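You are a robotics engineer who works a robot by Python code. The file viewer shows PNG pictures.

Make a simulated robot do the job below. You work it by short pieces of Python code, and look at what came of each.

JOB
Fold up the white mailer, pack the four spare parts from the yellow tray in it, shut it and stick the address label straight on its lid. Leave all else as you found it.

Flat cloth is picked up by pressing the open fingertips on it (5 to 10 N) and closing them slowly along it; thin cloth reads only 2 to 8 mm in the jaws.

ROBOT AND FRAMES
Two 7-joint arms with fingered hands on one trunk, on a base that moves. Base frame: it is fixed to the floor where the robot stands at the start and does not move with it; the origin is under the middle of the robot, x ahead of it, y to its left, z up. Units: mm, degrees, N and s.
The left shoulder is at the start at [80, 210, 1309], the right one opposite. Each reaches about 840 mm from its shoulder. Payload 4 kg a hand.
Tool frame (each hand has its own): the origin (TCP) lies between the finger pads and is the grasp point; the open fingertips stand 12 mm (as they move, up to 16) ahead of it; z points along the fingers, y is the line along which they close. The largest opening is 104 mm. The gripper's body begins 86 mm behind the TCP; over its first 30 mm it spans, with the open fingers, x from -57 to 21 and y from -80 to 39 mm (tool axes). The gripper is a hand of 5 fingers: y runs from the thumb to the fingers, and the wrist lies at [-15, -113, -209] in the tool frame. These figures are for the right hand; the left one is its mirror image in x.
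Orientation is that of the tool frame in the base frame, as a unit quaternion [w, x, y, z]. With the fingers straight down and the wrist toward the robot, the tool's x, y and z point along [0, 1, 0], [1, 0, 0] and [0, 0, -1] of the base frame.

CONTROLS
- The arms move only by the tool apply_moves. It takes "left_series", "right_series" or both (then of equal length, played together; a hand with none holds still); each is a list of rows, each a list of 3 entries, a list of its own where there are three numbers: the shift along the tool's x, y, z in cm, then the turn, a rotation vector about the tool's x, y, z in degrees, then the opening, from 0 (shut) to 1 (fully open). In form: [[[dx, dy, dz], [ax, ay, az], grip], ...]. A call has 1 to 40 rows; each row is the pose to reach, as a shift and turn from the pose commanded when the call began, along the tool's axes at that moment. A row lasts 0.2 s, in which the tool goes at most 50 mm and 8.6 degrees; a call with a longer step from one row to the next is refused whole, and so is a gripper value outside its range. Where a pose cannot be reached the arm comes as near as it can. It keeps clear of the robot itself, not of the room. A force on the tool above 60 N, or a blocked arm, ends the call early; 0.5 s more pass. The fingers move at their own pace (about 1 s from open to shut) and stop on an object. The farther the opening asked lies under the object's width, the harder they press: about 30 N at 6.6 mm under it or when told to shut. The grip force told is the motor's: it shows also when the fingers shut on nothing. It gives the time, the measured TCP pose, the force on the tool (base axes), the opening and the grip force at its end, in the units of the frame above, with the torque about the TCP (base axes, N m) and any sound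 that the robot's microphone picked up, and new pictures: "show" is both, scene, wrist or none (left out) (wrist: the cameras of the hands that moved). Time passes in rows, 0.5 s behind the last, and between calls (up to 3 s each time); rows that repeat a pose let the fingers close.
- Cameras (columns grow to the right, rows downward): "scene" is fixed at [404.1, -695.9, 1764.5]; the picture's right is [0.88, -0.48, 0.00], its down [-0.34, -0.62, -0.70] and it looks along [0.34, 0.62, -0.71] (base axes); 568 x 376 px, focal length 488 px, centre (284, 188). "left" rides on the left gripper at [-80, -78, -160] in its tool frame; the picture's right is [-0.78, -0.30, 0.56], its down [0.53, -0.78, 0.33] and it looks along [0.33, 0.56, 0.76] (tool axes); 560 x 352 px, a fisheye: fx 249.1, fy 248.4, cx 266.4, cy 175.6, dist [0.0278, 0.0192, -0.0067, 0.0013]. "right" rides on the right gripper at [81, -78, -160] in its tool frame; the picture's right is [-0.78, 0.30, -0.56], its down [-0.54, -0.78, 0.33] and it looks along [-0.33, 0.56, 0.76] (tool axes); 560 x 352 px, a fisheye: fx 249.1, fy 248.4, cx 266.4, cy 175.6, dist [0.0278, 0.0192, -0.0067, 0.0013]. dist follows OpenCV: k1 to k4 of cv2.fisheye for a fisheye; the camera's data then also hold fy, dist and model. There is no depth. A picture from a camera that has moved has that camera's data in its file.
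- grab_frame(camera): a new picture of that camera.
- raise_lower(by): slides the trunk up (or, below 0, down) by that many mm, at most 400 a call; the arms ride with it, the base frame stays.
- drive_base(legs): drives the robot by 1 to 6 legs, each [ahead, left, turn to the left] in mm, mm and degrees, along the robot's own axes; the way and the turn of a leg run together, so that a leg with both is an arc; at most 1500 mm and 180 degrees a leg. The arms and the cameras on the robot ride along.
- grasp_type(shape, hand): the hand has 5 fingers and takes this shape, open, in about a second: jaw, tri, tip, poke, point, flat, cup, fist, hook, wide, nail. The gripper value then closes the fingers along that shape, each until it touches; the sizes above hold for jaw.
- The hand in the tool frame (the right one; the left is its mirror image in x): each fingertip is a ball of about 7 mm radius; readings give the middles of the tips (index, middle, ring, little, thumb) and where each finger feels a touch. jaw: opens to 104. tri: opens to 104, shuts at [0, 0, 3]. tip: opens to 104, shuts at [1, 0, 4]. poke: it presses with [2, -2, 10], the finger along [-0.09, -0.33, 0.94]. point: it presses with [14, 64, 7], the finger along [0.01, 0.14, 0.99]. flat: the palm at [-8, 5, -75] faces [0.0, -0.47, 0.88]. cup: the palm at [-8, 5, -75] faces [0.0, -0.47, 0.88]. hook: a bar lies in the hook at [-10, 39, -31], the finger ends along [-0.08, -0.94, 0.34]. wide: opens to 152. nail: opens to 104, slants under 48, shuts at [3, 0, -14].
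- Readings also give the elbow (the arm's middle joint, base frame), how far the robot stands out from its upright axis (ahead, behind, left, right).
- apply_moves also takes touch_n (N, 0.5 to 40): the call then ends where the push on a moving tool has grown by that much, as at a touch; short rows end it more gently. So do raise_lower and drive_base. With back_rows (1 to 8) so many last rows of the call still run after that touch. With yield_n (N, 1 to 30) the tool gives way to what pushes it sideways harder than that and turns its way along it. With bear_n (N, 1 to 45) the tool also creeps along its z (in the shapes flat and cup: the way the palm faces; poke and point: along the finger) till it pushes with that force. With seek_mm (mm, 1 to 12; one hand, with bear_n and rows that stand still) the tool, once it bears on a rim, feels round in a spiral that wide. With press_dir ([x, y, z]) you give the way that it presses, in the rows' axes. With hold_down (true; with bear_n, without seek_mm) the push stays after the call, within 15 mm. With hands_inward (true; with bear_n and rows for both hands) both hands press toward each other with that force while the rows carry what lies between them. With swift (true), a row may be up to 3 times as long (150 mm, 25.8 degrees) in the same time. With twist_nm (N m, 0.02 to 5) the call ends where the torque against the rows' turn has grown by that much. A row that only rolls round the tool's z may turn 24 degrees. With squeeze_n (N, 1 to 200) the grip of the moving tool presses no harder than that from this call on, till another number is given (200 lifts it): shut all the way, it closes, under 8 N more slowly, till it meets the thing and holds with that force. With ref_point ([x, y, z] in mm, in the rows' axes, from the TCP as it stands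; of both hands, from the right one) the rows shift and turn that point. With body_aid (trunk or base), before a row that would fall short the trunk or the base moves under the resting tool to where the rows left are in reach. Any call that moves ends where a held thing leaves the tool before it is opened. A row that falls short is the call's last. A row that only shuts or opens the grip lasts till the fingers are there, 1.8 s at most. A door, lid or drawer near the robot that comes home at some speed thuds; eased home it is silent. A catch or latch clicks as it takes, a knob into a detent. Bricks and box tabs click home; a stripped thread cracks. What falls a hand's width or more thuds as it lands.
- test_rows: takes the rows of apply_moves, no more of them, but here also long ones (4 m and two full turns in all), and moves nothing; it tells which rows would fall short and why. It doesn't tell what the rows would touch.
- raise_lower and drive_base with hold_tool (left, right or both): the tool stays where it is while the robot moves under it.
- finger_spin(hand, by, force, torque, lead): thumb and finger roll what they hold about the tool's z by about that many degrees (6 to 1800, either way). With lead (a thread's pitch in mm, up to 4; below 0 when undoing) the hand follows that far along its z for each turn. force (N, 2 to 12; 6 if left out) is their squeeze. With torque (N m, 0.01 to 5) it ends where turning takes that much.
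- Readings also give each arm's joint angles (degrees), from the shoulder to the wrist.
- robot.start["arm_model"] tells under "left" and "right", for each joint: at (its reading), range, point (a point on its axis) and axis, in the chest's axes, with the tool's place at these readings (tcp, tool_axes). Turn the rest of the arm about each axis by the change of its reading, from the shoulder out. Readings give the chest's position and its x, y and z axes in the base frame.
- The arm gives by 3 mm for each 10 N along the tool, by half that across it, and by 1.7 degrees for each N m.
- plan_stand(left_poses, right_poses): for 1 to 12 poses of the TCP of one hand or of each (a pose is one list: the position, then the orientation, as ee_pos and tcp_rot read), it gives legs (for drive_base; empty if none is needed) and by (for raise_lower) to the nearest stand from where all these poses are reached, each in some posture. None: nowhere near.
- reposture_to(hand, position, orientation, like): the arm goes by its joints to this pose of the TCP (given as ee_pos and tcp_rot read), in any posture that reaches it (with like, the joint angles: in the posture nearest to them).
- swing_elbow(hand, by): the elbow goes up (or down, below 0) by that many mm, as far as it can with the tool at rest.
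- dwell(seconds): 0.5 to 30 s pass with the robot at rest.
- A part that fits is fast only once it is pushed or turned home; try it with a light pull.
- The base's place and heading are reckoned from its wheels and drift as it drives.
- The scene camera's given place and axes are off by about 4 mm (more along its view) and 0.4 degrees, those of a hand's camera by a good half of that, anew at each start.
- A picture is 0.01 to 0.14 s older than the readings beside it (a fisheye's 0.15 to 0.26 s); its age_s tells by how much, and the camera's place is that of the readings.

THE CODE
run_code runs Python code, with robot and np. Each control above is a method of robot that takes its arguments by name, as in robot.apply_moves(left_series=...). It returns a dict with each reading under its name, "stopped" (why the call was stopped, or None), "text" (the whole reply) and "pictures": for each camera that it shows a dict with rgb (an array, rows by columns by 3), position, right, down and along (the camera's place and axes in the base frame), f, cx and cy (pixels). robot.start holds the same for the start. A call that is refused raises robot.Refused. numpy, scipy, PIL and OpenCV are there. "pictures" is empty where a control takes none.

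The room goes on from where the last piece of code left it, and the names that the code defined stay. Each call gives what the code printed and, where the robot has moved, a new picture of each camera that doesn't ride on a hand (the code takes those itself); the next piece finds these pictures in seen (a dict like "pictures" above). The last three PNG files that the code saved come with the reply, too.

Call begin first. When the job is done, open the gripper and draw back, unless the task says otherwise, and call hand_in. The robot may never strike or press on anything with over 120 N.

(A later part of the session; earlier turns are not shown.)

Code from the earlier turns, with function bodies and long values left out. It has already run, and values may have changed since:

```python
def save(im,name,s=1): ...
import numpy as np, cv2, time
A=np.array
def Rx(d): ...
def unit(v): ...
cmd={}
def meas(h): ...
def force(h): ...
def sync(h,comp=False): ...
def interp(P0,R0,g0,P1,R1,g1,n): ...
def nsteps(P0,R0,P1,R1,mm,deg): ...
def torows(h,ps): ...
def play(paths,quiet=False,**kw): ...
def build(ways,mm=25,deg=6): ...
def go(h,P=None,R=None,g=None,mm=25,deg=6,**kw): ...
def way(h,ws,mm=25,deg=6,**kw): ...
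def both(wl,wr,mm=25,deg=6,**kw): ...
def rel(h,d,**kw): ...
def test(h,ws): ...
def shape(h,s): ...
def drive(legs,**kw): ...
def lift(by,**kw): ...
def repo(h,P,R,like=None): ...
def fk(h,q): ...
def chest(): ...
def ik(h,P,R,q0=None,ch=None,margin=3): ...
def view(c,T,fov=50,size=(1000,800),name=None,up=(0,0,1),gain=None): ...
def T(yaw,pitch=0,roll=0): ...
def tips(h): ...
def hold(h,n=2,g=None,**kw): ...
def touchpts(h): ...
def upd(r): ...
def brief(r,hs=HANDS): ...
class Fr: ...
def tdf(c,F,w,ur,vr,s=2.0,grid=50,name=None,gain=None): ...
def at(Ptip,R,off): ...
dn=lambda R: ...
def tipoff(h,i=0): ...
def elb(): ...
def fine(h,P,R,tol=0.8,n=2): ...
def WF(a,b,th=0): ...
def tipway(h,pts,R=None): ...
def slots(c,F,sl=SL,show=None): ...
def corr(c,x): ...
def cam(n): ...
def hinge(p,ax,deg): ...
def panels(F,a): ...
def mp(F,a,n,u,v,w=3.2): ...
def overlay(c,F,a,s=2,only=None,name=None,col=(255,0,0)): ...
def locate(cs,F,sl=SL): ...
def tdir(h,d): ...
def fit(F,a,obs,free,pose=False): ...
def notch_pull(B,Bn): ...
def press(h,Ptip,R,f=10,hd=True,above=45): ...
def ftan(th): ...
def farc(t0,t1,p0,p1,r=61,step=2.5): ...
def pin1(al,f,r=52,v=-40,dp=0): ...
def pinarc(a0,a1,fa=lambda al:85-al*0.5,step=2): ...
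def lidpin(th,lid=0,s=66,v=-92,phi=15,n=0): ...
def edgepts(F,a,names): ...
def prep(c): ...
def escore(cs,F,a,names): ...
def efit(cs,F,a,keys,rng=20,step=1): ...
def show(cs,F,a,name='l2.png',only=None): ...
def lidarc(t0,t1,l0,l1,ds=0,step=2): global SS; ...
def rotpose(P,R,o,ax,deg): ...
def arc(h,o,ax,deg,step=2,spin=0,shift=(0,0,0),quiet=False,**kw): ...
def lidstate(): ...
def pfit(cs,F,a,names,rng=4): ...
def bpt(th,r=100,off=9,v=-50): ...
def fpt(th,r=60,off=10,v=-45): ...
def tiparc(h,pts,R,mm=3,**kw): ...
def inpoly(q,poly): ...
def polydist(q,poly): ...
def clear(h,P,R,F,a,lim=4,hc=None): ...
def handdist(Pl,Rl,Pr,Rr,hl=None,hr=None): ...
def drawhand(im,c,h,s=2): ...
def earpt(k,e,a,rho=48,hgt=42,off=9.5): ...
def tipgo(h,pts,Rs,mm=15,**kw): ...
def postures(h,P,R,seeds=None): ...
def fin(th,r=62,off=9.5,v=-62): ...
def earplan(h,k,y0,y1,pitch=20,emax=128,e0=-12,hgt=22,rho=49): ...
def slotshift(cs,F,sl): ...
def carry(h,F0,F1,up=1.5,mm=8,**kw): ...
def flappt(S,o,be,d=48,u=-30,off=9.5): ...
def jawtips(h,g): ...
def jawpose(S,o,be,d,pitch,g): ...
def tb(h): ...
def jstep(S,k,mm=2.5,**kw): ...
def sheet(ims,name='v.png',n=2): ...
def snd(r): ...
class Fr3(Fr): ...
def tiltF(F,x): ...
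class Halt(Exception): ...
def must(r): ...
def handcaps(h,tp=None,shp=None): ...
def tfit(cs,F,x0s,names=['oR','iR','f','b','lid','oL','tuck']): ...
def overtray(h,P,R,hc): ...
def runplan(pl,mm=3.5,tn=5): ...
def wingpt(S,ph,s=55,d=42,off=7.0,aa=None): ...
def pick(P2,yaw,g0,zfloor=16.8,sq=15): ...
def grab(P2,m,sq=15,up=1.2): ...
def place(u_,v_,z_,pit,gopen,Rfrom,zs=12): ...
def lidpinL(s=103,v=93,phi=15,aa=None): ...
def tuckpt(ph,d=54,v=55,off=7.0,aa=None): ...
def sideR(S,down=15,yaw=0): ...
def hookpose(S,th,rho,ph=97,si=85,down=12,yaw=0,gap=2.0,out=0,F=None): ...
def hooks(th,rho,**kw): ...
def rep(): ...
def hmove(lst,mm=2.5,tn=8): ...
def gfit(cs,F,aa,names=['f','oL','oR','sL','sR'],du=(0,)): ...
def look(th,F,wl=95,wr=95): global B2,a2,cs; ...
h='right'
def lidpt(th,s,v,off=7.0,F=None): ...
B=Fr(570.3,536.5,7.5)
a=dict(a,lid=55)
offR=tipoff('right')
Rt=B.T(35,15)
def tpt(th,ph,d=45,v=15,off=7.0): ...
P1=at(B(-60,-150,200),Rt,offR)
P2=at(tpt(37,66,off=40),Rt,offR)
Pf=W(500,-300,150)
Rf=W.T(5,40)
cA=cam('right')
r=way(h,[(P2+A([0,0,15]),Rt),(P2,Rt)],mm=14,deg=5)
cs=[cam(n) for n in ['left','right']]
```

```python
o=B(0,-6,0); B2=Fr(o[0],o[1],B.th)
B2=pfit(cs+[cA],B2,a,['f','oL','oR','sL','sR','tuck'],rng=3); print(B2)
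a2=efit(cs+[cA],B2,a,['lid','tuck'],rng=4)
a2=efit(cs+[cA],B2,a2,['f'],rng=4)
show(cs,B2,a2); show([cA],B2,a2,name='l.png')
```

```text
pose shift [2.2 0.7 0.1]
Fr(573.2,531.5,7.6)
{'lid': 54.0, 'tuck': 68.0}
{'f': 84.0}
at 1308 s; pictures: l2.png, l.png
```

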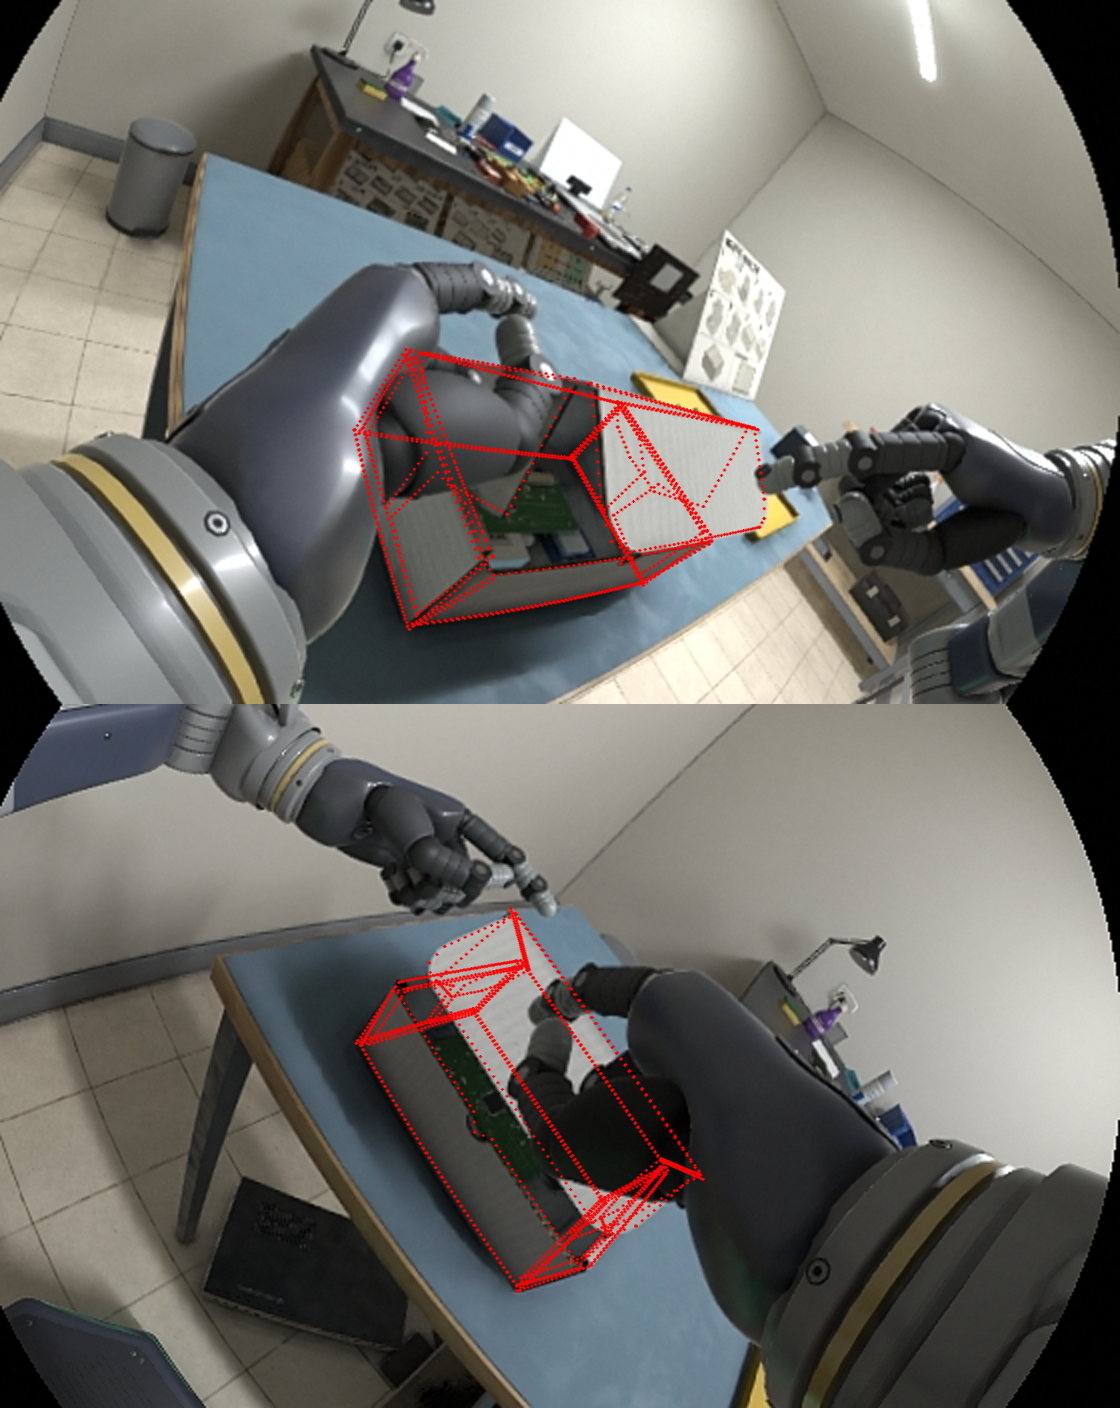

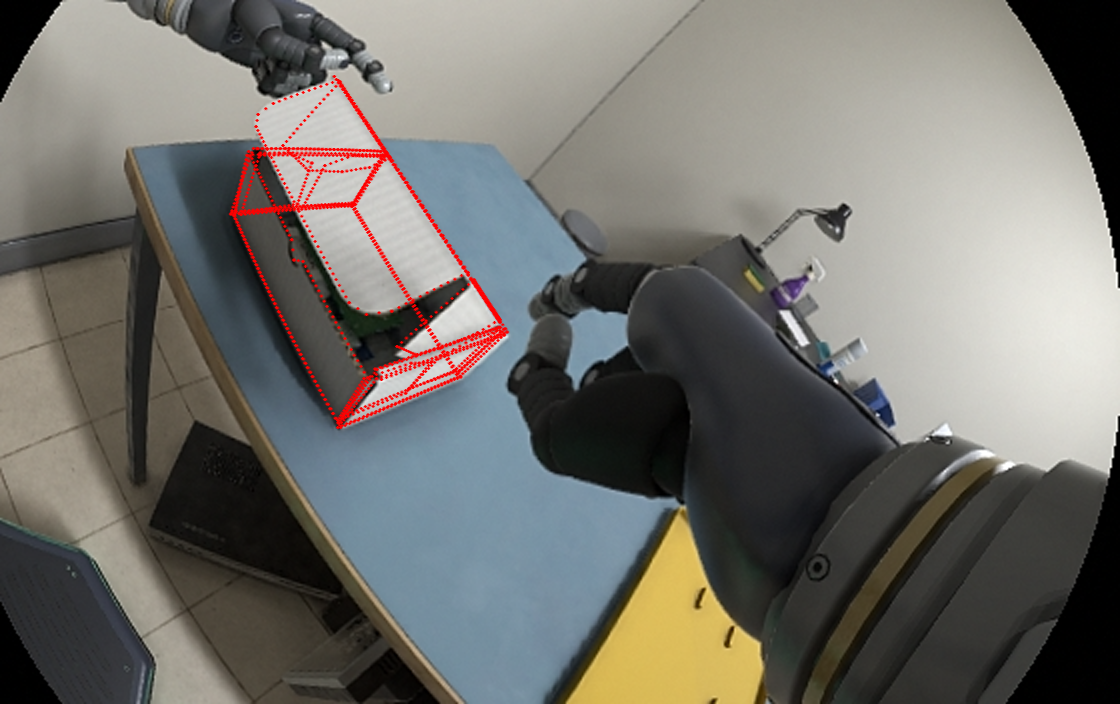

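```python
B=B2; a=a2
RLc=cmd['left'][1].copy(); offL=tipoff('left')
r=tiparc('left',[lidpt(38,50,86,off=20),lidpt(38,44,86,off=10)],[RLc]*2,mm=4,touch_n=2.5)
r=tiparc('left',[lidpt(38,44,86,off=5)],[RLc],mm=1,touch_n=1.2)
print(r['stopped'])
r=tiparc(h,[tpt(38,68,d=50,v=35,off=14)],[Rt],mm=5,touch_n=2.5); must(r)
r=tiparc(h,[tpt(37,ph,d=50,v=35) for ph in [70,80,90,97,103]],[Rt]*5,mm=2,touch_n=6); must(r)
rep()
cs=[cam(n) for n in ['left','right']]
B2=pfit(cs,B,a,['f','oL','oR','sL','sR'],rng=4); print(B2)
a2=efit(cs,B2,dict(a,tuck=98,lid=56),['lid','tuck'],rng=7)
show(cs,B2,a2)
```

```text
left tip [ 41.4  86.2 113. ] F [ 0.   0.1 -0.3] touch None
left tip [ 37.9  86.8 109.4] F [ 0.2  0.  -0.2] touch None
None
right tip [-86.2  34.3 145.3] F [0.  0.2 0.4] touch None
right tip [-62.9  34.5 112.6] F [-2.2  0.1  1.4] touch [[-53.8, 36.4, 109.3], None, None, None, None]
left tips [ 37.7  86.7 109.6] [  2.5 112.  114.1] F [0.3 0.2 0.5] [[32.0, 89.0, 104.0], None, None, None, None]
right tips [-62.9  34.5 112.6] [-94.8  16.2 129.3] F [-2.5  0.1  1.1] [[-54.0, 36.0, 109.0], None, None, None, None]
pose shift [ 4.8 -0.8 -1.7]
Fr(578.1,531.3,5.9)
{'lid': 58.0, 'tuck': 96.0}
at 1322 s; pictures: scene, l2.png
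```

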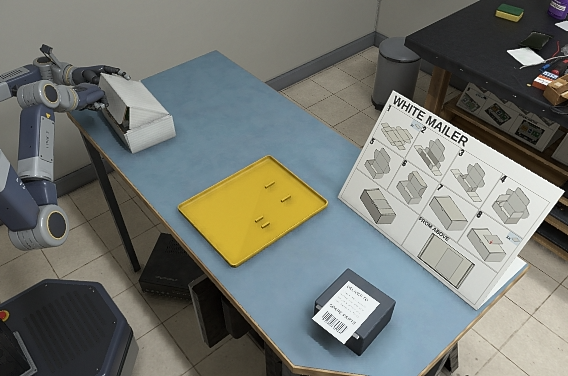

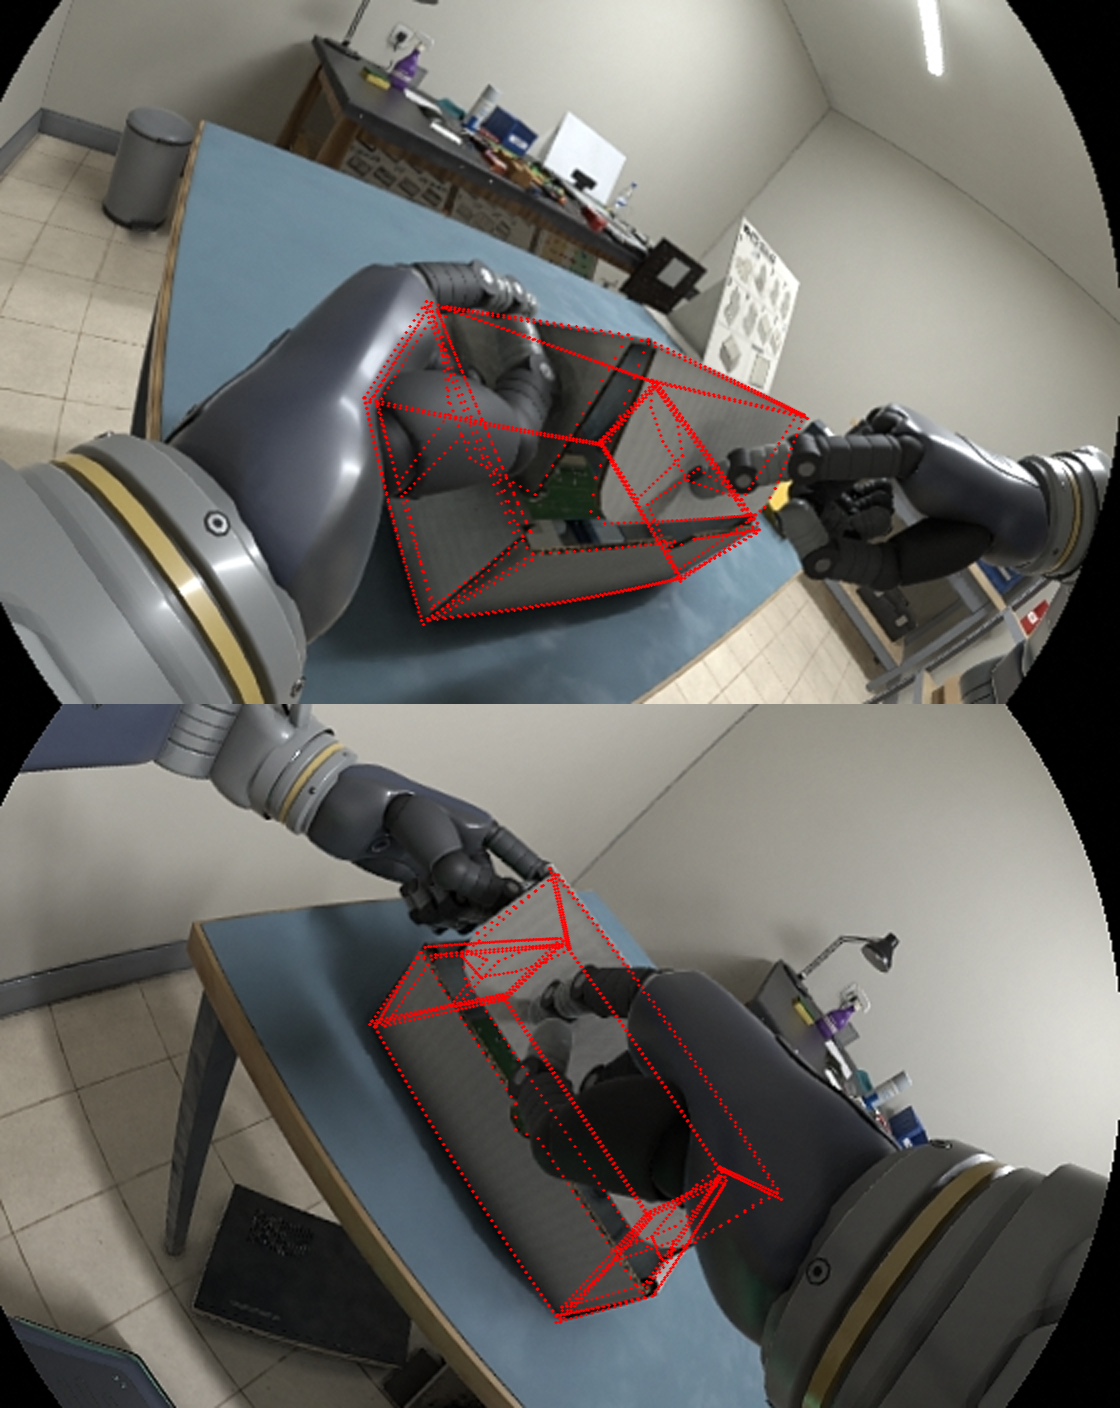

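```python
B=Fr(578.1,531.3,6.3); a=a2
offL=tipoff('left'); offR=tipoff('right')
eL=cmd['left'][0]-meas('left')[0]; eR=cmd['right'][0]-meas('right')[0]; print(eL,eR)
def two(lst,mm=1.5,tn=7):
    wl=[(at(lidpt(th,s,86,off=7-pr),RLc,offL)+eL*0.5,RLc) for th,s,pr,ph,d in lst]
    wr=[(at(tpt(th,ph,d=d,v=38),Rt,offR)+eR*0.5,Rt) for th,s,pr,ph,d in lst]
    r=both(wl,wr,mm=mm,deg=2,touch_n=tn); rep(); return r
def look2(th,ph):
    global cs,B2,a2
    cs=[cam(n) for n in ['left','right']]
    B2=pfit(cs,B,a,['f','oL','oR','sL','sR'],rng=4); print(B2)
    a2=efit(cs,B2,dict(a,tuck=ph,lid=92-th),['lid','tuck'],rng=6)
    print('tuck tip',B2.inv(mp(B2,a2,'tuck',338,0,0)).round(1),'wall top',B2.inv(mp(B2,a2,'f',-139.5,0,3.2)).round(1))
    show(cs,B2,a2)
r=two([(33.5,48,1.0,100,50),(33,48,1.5,104,50)])
look2(33,101)
```

```text
[ 1.1 -0.6 -1. ] [-0.3  0.6 -0.5]
t=1324.3  | L P[543.1, 614.9, 936.2] F[-0.1, -0.6, -0.5] op0.0 gf0.1 | R P[475.6, 512.4, 933.7] F[-1.5, -0.5, 1.9] op96.3 gf0.0 touch[[518.2, 565.7, 947.3], None, None, None, None]
left tips [ 34.8  86.3 109.5] [ -0.9 110.8 114. ] F [-0.2 -0.6 -0.5] []
right tips [-64.6  38.8 100.7] [-96.1  19.8 117.2] F [-1.5 -0.3  1.9] [[-56.0, 41.0, 97.0], None, None, None, None]
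pose shift [ 3.4 -0.9 -1.2]
Fr(581.6,530.7,5.1)
{'lid': 61.0, 'tuck': 98.0}
tuck tip [-70.3   0.   80.8] wall top [-72.9  -0.   74.7]
at 1324 s; pictures: scene, l2.png
```

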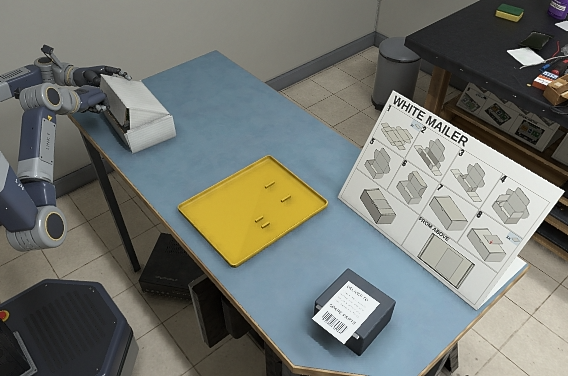

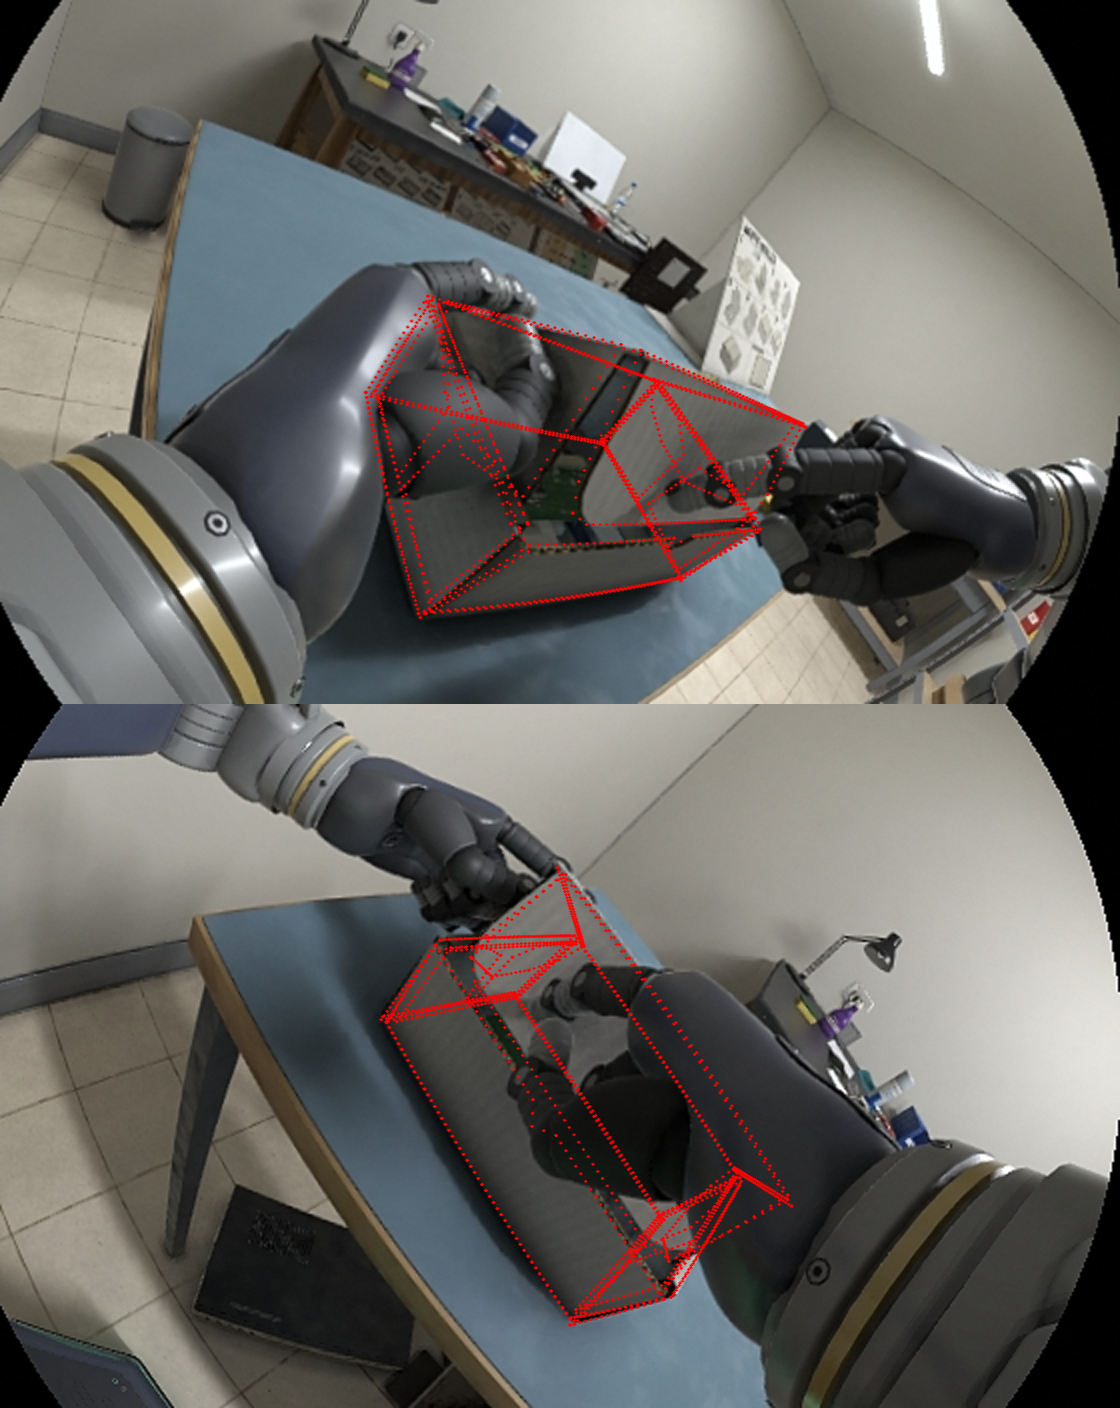

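```python
B=Fr(581.6,530.7,5.3); a=a2
r=two([(30.5,52,0.5,102,50),(28,55,1.0,102,47)],mm=1.2,tn=6)
look2(28,100)
```

```text
t=1326.6  | L P[538.2, 613.1, 935.8] F[0.4, 1.5, 0.1] op96.4 gf0.1 touch[[593.7, 618.7, 953.8], None, None, None, [540.6, 627.8, 958.9]] | R P[476.4, 514.3, 927.4] F[-2.4, 0.5, 0.7] op96.3 gf0.1 touch[[519.1, 566.8, 939.4], None, None, None, None]
left tips [ 24.8  86.5 109.1] [ -9.5 109.7 112.2] F [0.5 1.5 0.1] [[20.0, 87.0, 104.0], None, None, None, [-32.0, 100.0, 109.0]]
right tips [-67.7  40.4  94.2] [-98.9  20.9 110.9] F [-2.3  0.7  0.7] [[-59.0, 42.0, 89.0], None, None, None, None]
pose shift [ 3.   2.  -0.1]
Fr(584.4,532.9,5.2)
{'lid': 61.0, 'tuck': 98.0}
tuck tip [-70.3  -0.   80.8] wall top [-72.9  -0.   74.7]
at 1327 s; pictures: scene, l2.png
```

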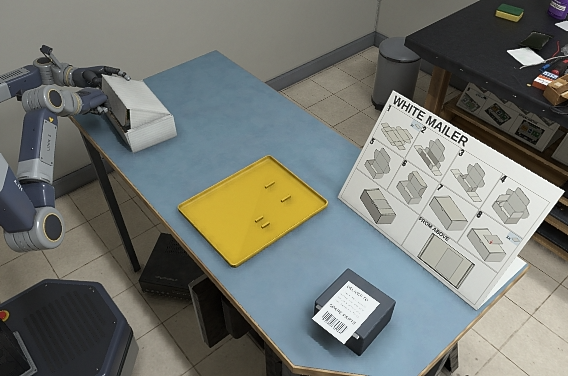

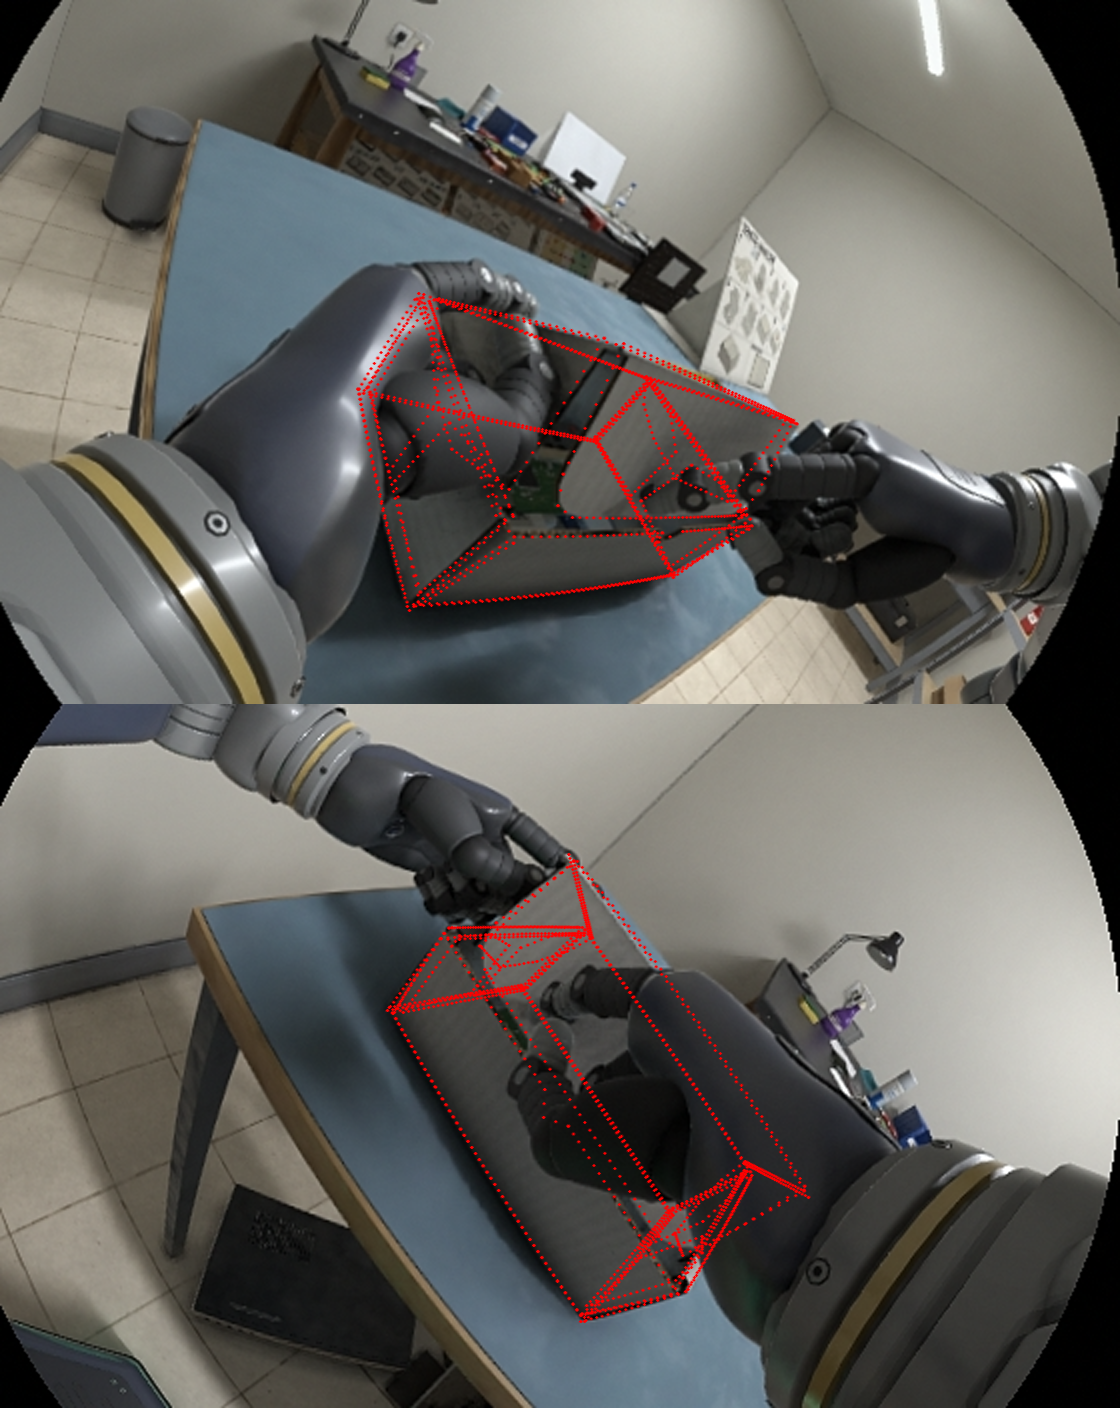

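```python
r=both([(cmd['left'][0]+B.R@A([-2,2,-7.]),RLc)],[(cmd['right'][0]+B.R@A([0,0,-3.]),Rt)],mm=1.0,touch_n=7); rep()
B=B2
look2(26,99)
```

```text
t=1328.7  | L P[535.3, 613.6, 930.5] F[1.0, -0.2, 4.6] op0.1 gf0.1 touch[[592.2, 622.6, 951.0], None, None, None, None] | R P[476.7, 512.4, 924.3] F[-2.0, -0.5, -0.5] op96.3 gf0.0 touch[[518.8, 565.7, 936.6], None, None, None, None]
left tips [ 21.8  87.2 104.3] [-12.5 110.5 107.1] F [ 1.  -0.3  4.6] [[19.0, 91.0, 101.0], None, None, None, None]
right tips [-67.5  38.5  90.9] [-98.6  19.1 107.6] F [-2.  -0.3 -0.5] [[-59.0, 41.0, 87.0], None, None, None, None]
pose shift [-0.2 -0.3 -0. ]
Fr(584.2,532.6,5.1)
{'lid': 66.0, 'tuck': 95.0}
tuck tip [-73.5   0.   70. ] wall top [-72.9  -0.   74.7]
at 1329 s; pictures: scene, l2.png
```

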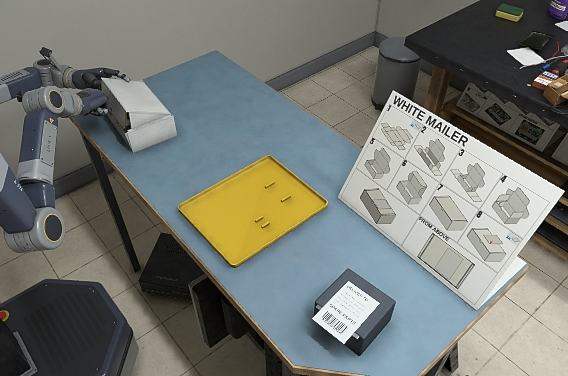

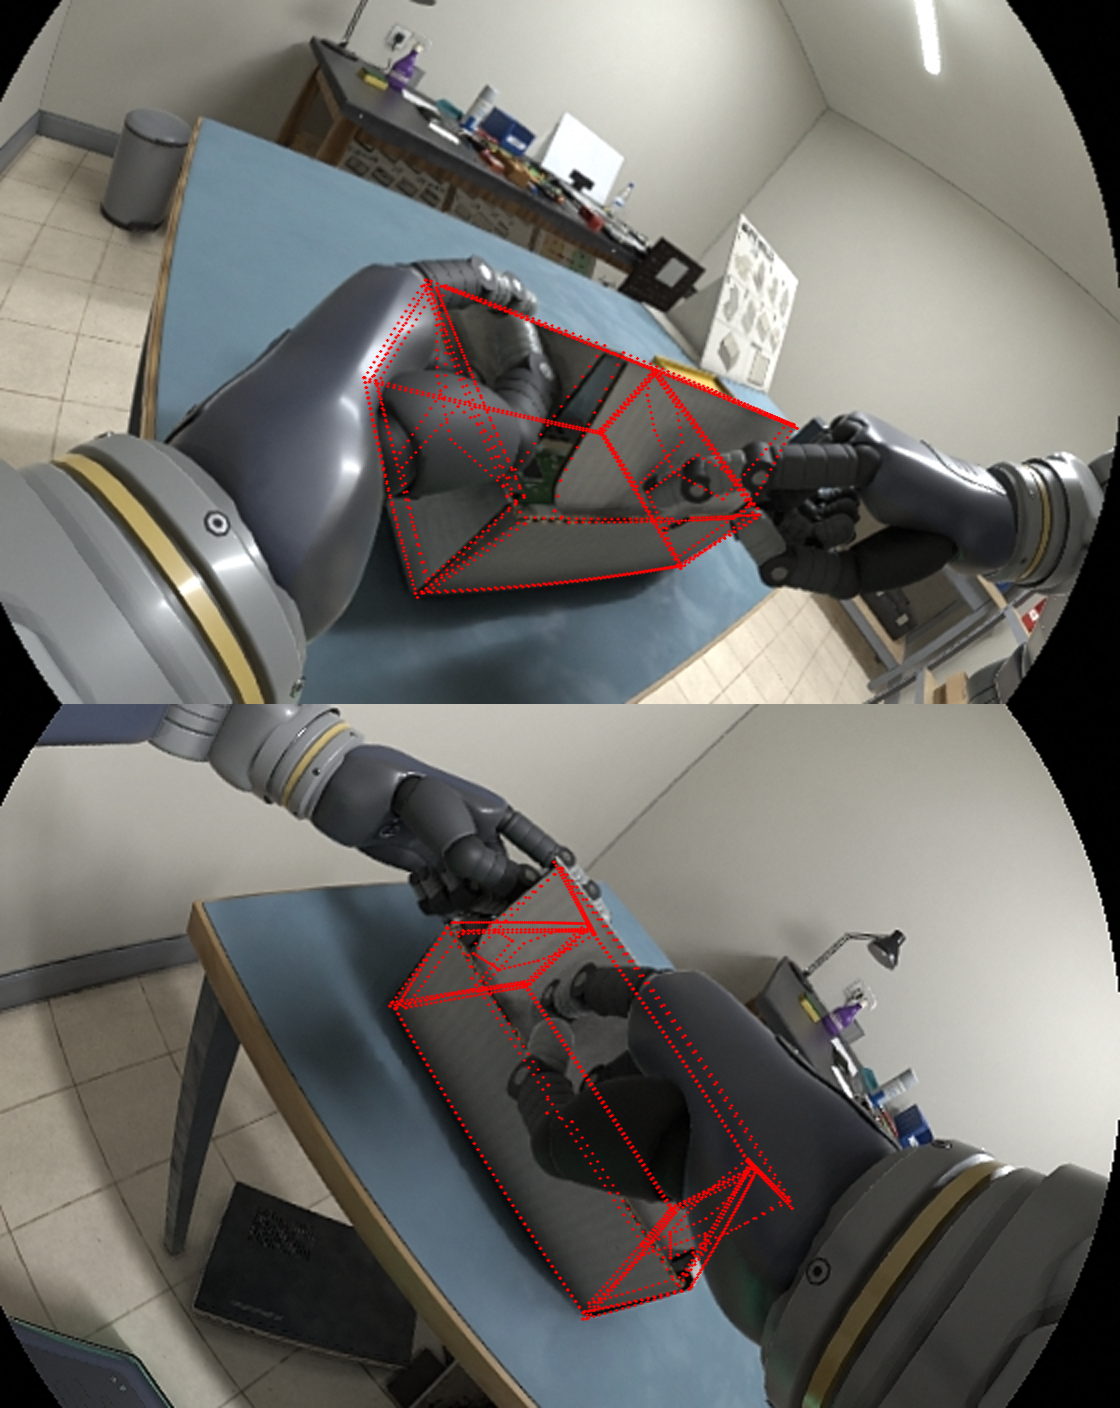

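```python
r=both([(cmd['left'][0]+B.R@A([-2,0,-6.]),RLc)],[(cmd['right'][0]+B.R@A([-2,0,0.]),Rt)],mm=1.0,touch_n=7); rep()
r=go(h,cmd[h][0]+B.R@A([-12,0,8.]),Rt,mm=2); rep()
r=go(h,cmd[h][0]+B.R@A([-5,-10,45.]),Rt,mm=8); rep()
look2(20,95)
```

```text
t=1330.4  | L P[532.8, 614.0, 924.7] F[2.5, -0.8, 4.9] op95.9 gf0.0 touch[[591.7, 620.4, 944.9], None, None, None, None] | R P[474.1, 512.3, 923.8] F[-2.2, 0.1, -1.0] op0.1 gf0.1 touch[[516.9, 566.9, 937.3], None, None, None, None]
left tips [15.2 85.3 98.8] [-18.1 109.  101.3] F [ 2.4 -1.   4.9] [[15.0, 86.0, 95.0], None, None, None, None]
right tips [-70.7  38.   89.9] [-104.4   17.1  107.1] F [-2.2  0.3 -1. ] [[-64.0, 40.0, 87.0], None, None, None, None]
t=1332.4  | R P[462.7, 511.4, 931.7] F[0.7, 0.4, 0.1] op96.0 gf0.2
left tips [14.7 85.5 98.5] [-18.2 109.6 101. ] F [ 1.2 -0.6  4.6] [[13.0, 86.0, 94.0], None, None, None, None]
right tips [-82.8  37.9  97.6] [-115.6   17.2  115. ] F [0.7 0.3 0.1] []
t=1334.1  | R P[458.3, 502.5, 977.6] F[0.3, 0.5, 0.3] op96.0 gf0.1
left tips [15.5 83.5 96.7] [-18.2 108.1 101.2] F [1.1 0.5 4.2] [[14.0, 85.0, 93.0], None, None, None, None]
right tips [-88.1  29.5 143.5] [-120.8    8.7  160.9] F [0.3 0.5 0.3] []
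pose shift [ 0.4 -1.6 -0.1]
Fr(584.9,531.4,5.1)
{'lid': 75.0, 'tuck': 89.0}
tuck tip [-77.7  -0.   49.8] wall top [-72.9   0.   74.7]
at 1334 s; pictures: scene, l2.png
```

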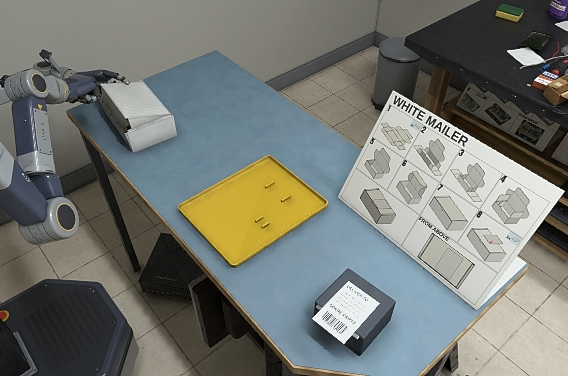

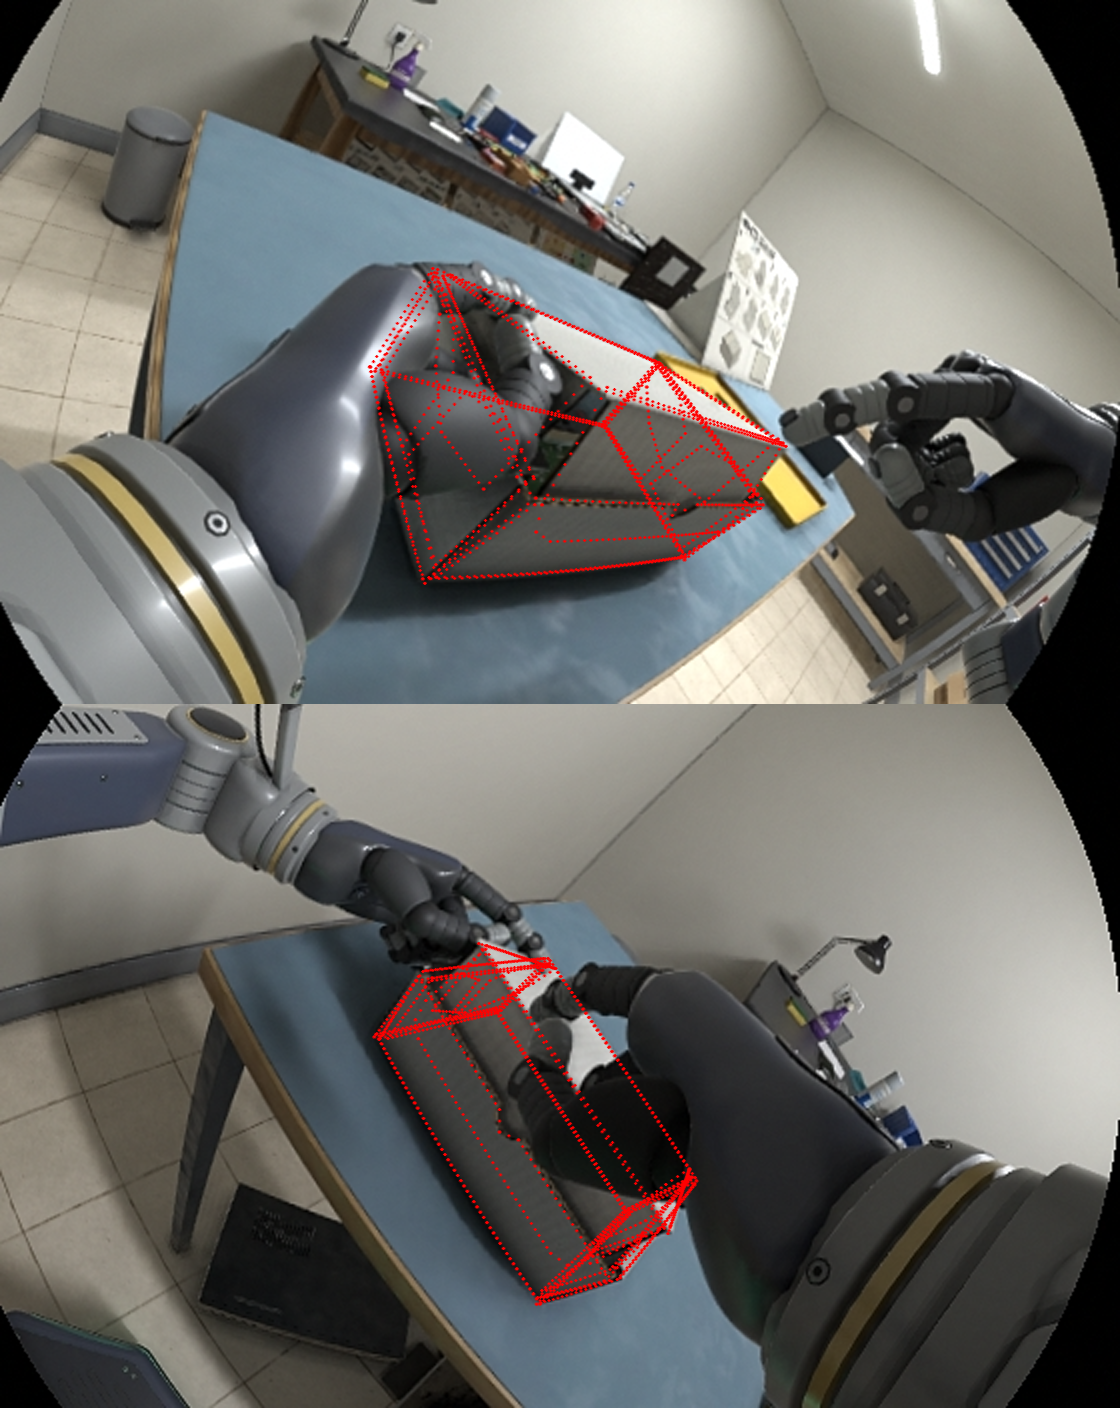

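```python
B=B2; a=dict(a2,tuck=95)
Rp=B.T(30,10)
r=tiparc(h,[lidpt(17,108,0,off=30)],[Rp],mm=8,touch_n=3); must(r)
r=tiparc(h,[lidpt(17,108,0,off=9),lidpt(14,108,0)],[Rp]*2,mm=2,touch_n=6); must(r)
r=go('left',cmd['left'][0]+B.R@A([0,12,22.]),RLc,mm=5); must(r)
r=go('left',cmd['left'][0]+B.R@A([-5,45,25.]),RLc,mm=12); must(r)
r=tiparc(h,[lidpt(8,108,0),lidpt(3,108,0)],[Rp]*2,mm=1.5,touch_n=7); rep(); print(snd(r))
look2(3,90)
```

```text
right tip [-24.9   1.9 140. ] F [-0.1 -0.1 -0.1] touch None
right tip [-33.2  -0.1 109.8] F [ 0.1 -0.3  1.1] touch [[-34.9, -1.0, 105.1], None, None, None, None]
t=1343.0  | L P[533.1, 627.4, 947.5] F[0.1, 0.2, -0.4] op96.0 gf0.1
t=1344.5  | L P[522.6, 672.6, 971.4] F[-0.6, 0.8, -0.1] op96.0 gf0.0
right tip [-37.8  -0.1  92.8] F [-0.3  0.2  1.2] touch [[-39.1, 0.1, 85.4], None, None, None, None]
left tips [  9.  146.2 144.3] [-24.5 170.3 148.7] F [-0.7 -0.1 -0.2] []
right tips [-37.8  -0.1  92.8] [-70.7 -14.1 112.5] F [0.8 0.7 0.5] [[-39.0, 0.0, 85.0], None, None, None, None]
{}
pose shift [-1.3  2.  -0. ]
Fr(583.5,533.2,5.1)
{'lid': 87.0, 'tuck': 84.0}
tuck tip [-74.9  -0.   20.9] wall top [-72.9  -0.   74.7]
at 1348 s; pictures: scene, l2.png
```

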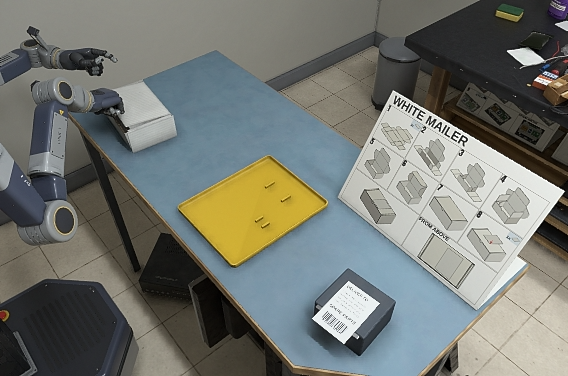

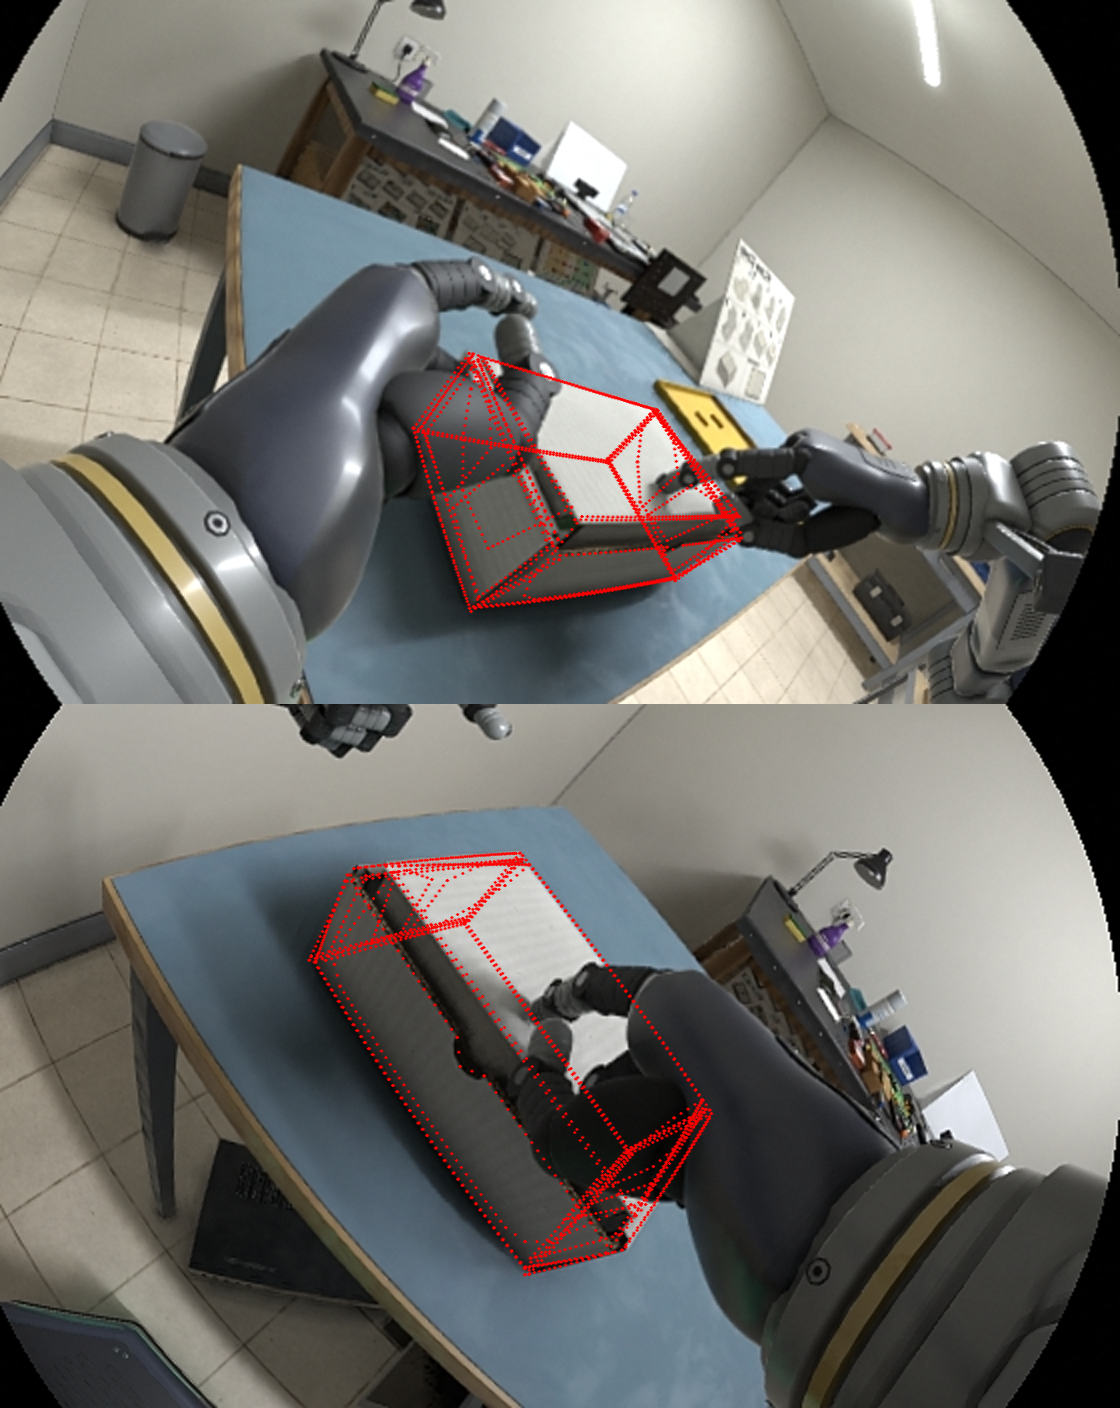

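```python
r=go(h,cmd[h][0]+A([0,0,-16.]),cmd[h][1],mm=1.0,touch_n=3.5); rep(); print(snd(r))
r=hold(h,10,bear_n=6,press_dir=list(cmd[h][1].T@A([0,0,-1.]))); rep(); print(snd(r))
cs0=[cam(n) for n in ['left','right']]
r=go(h,cmd[h][0]+A([0,0,14.]),cmd[h][1],mm=1.5); rep()
r=go(h,cmd[h][0]+B.R@A([-10,-30,50.]),cmd[h][1],mm=10)
r=robot.dwell(seconds=4)
cs=[cam(n) for n in ['left','right']]
save(np.vstack([c['rgb'] for c in cs0]),'raw0.png',2)
save(np.vstack([c['rgb'] for c in cs]),'raw.png',2)
```

```text
t=1352.2 STOP:stopped in row 16 (right hand): the force on the tool changed by as much as was asked; the commanded pose now  | R P[505.2, 480.5, 916.5] F[-0.2, 0.0, 1.2] op96.0 gf0.1 touch[[547.2, 527.7, 921.0], None, None, None, None]
left tips [  9.1 146.2 144.2] [-24.4 170.3 148.6] F [-0.2 -0.2  0.3] []
right tips [-38.1  -1.1  77.5] [-70.6 -16.   97.9] F [-0.2  0.   1.2] [[-38.0, -0.0, 71.0], None, None, None, None]
{'stopped in row 16 (right hand)': "the force on the tool changed by as much as was asked; the commanded pose now lies on the row's line, as far along as the tool got"}
t=1354.4  | R P[505.2, 480.9, 914.2] F[-0.6, -0.9, 6.3] op0.0 gf0.0 touch[[547.7, 528.5, 920.1], None, None, None, None]
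    left_mean force: [-0.2, 0.12, 0.07]
    right_mean force: [-0.9, -0.38, 4.86]
left tips [  8.5 146.  144.5] [-24.9 170.1 148.9] F [-0.3 -0.2 -0.7] []
right tips [-36.6  -0.3  76.3] [-70.9 -15.6  95.8] F [-0.7 -0.8  6.3] [[-37.0, 0.0, 70.0], None, None, None, None]
{}
t=1356.9  | R P[505.3, 481.3, 926.4] F[-0.2, 0.5, -0.1] op96.0 gf0.2
left tips [  9.  146.2 144.3] [-24.5 170.3 148.7] F [-0.2  0.5  0. ] []
right tips [-37.3  -0.6  86.9] [-70.3 -15.  107.6] F [-0.2  0.5 -0.1] []
t=1358.4  | R P[497.8, 450.3, 976.6] F[-0.4, -0.2, 0.3] op96.0 gf0.1
at 1362 s; pictures: scene, raw0.png, raw.png
```

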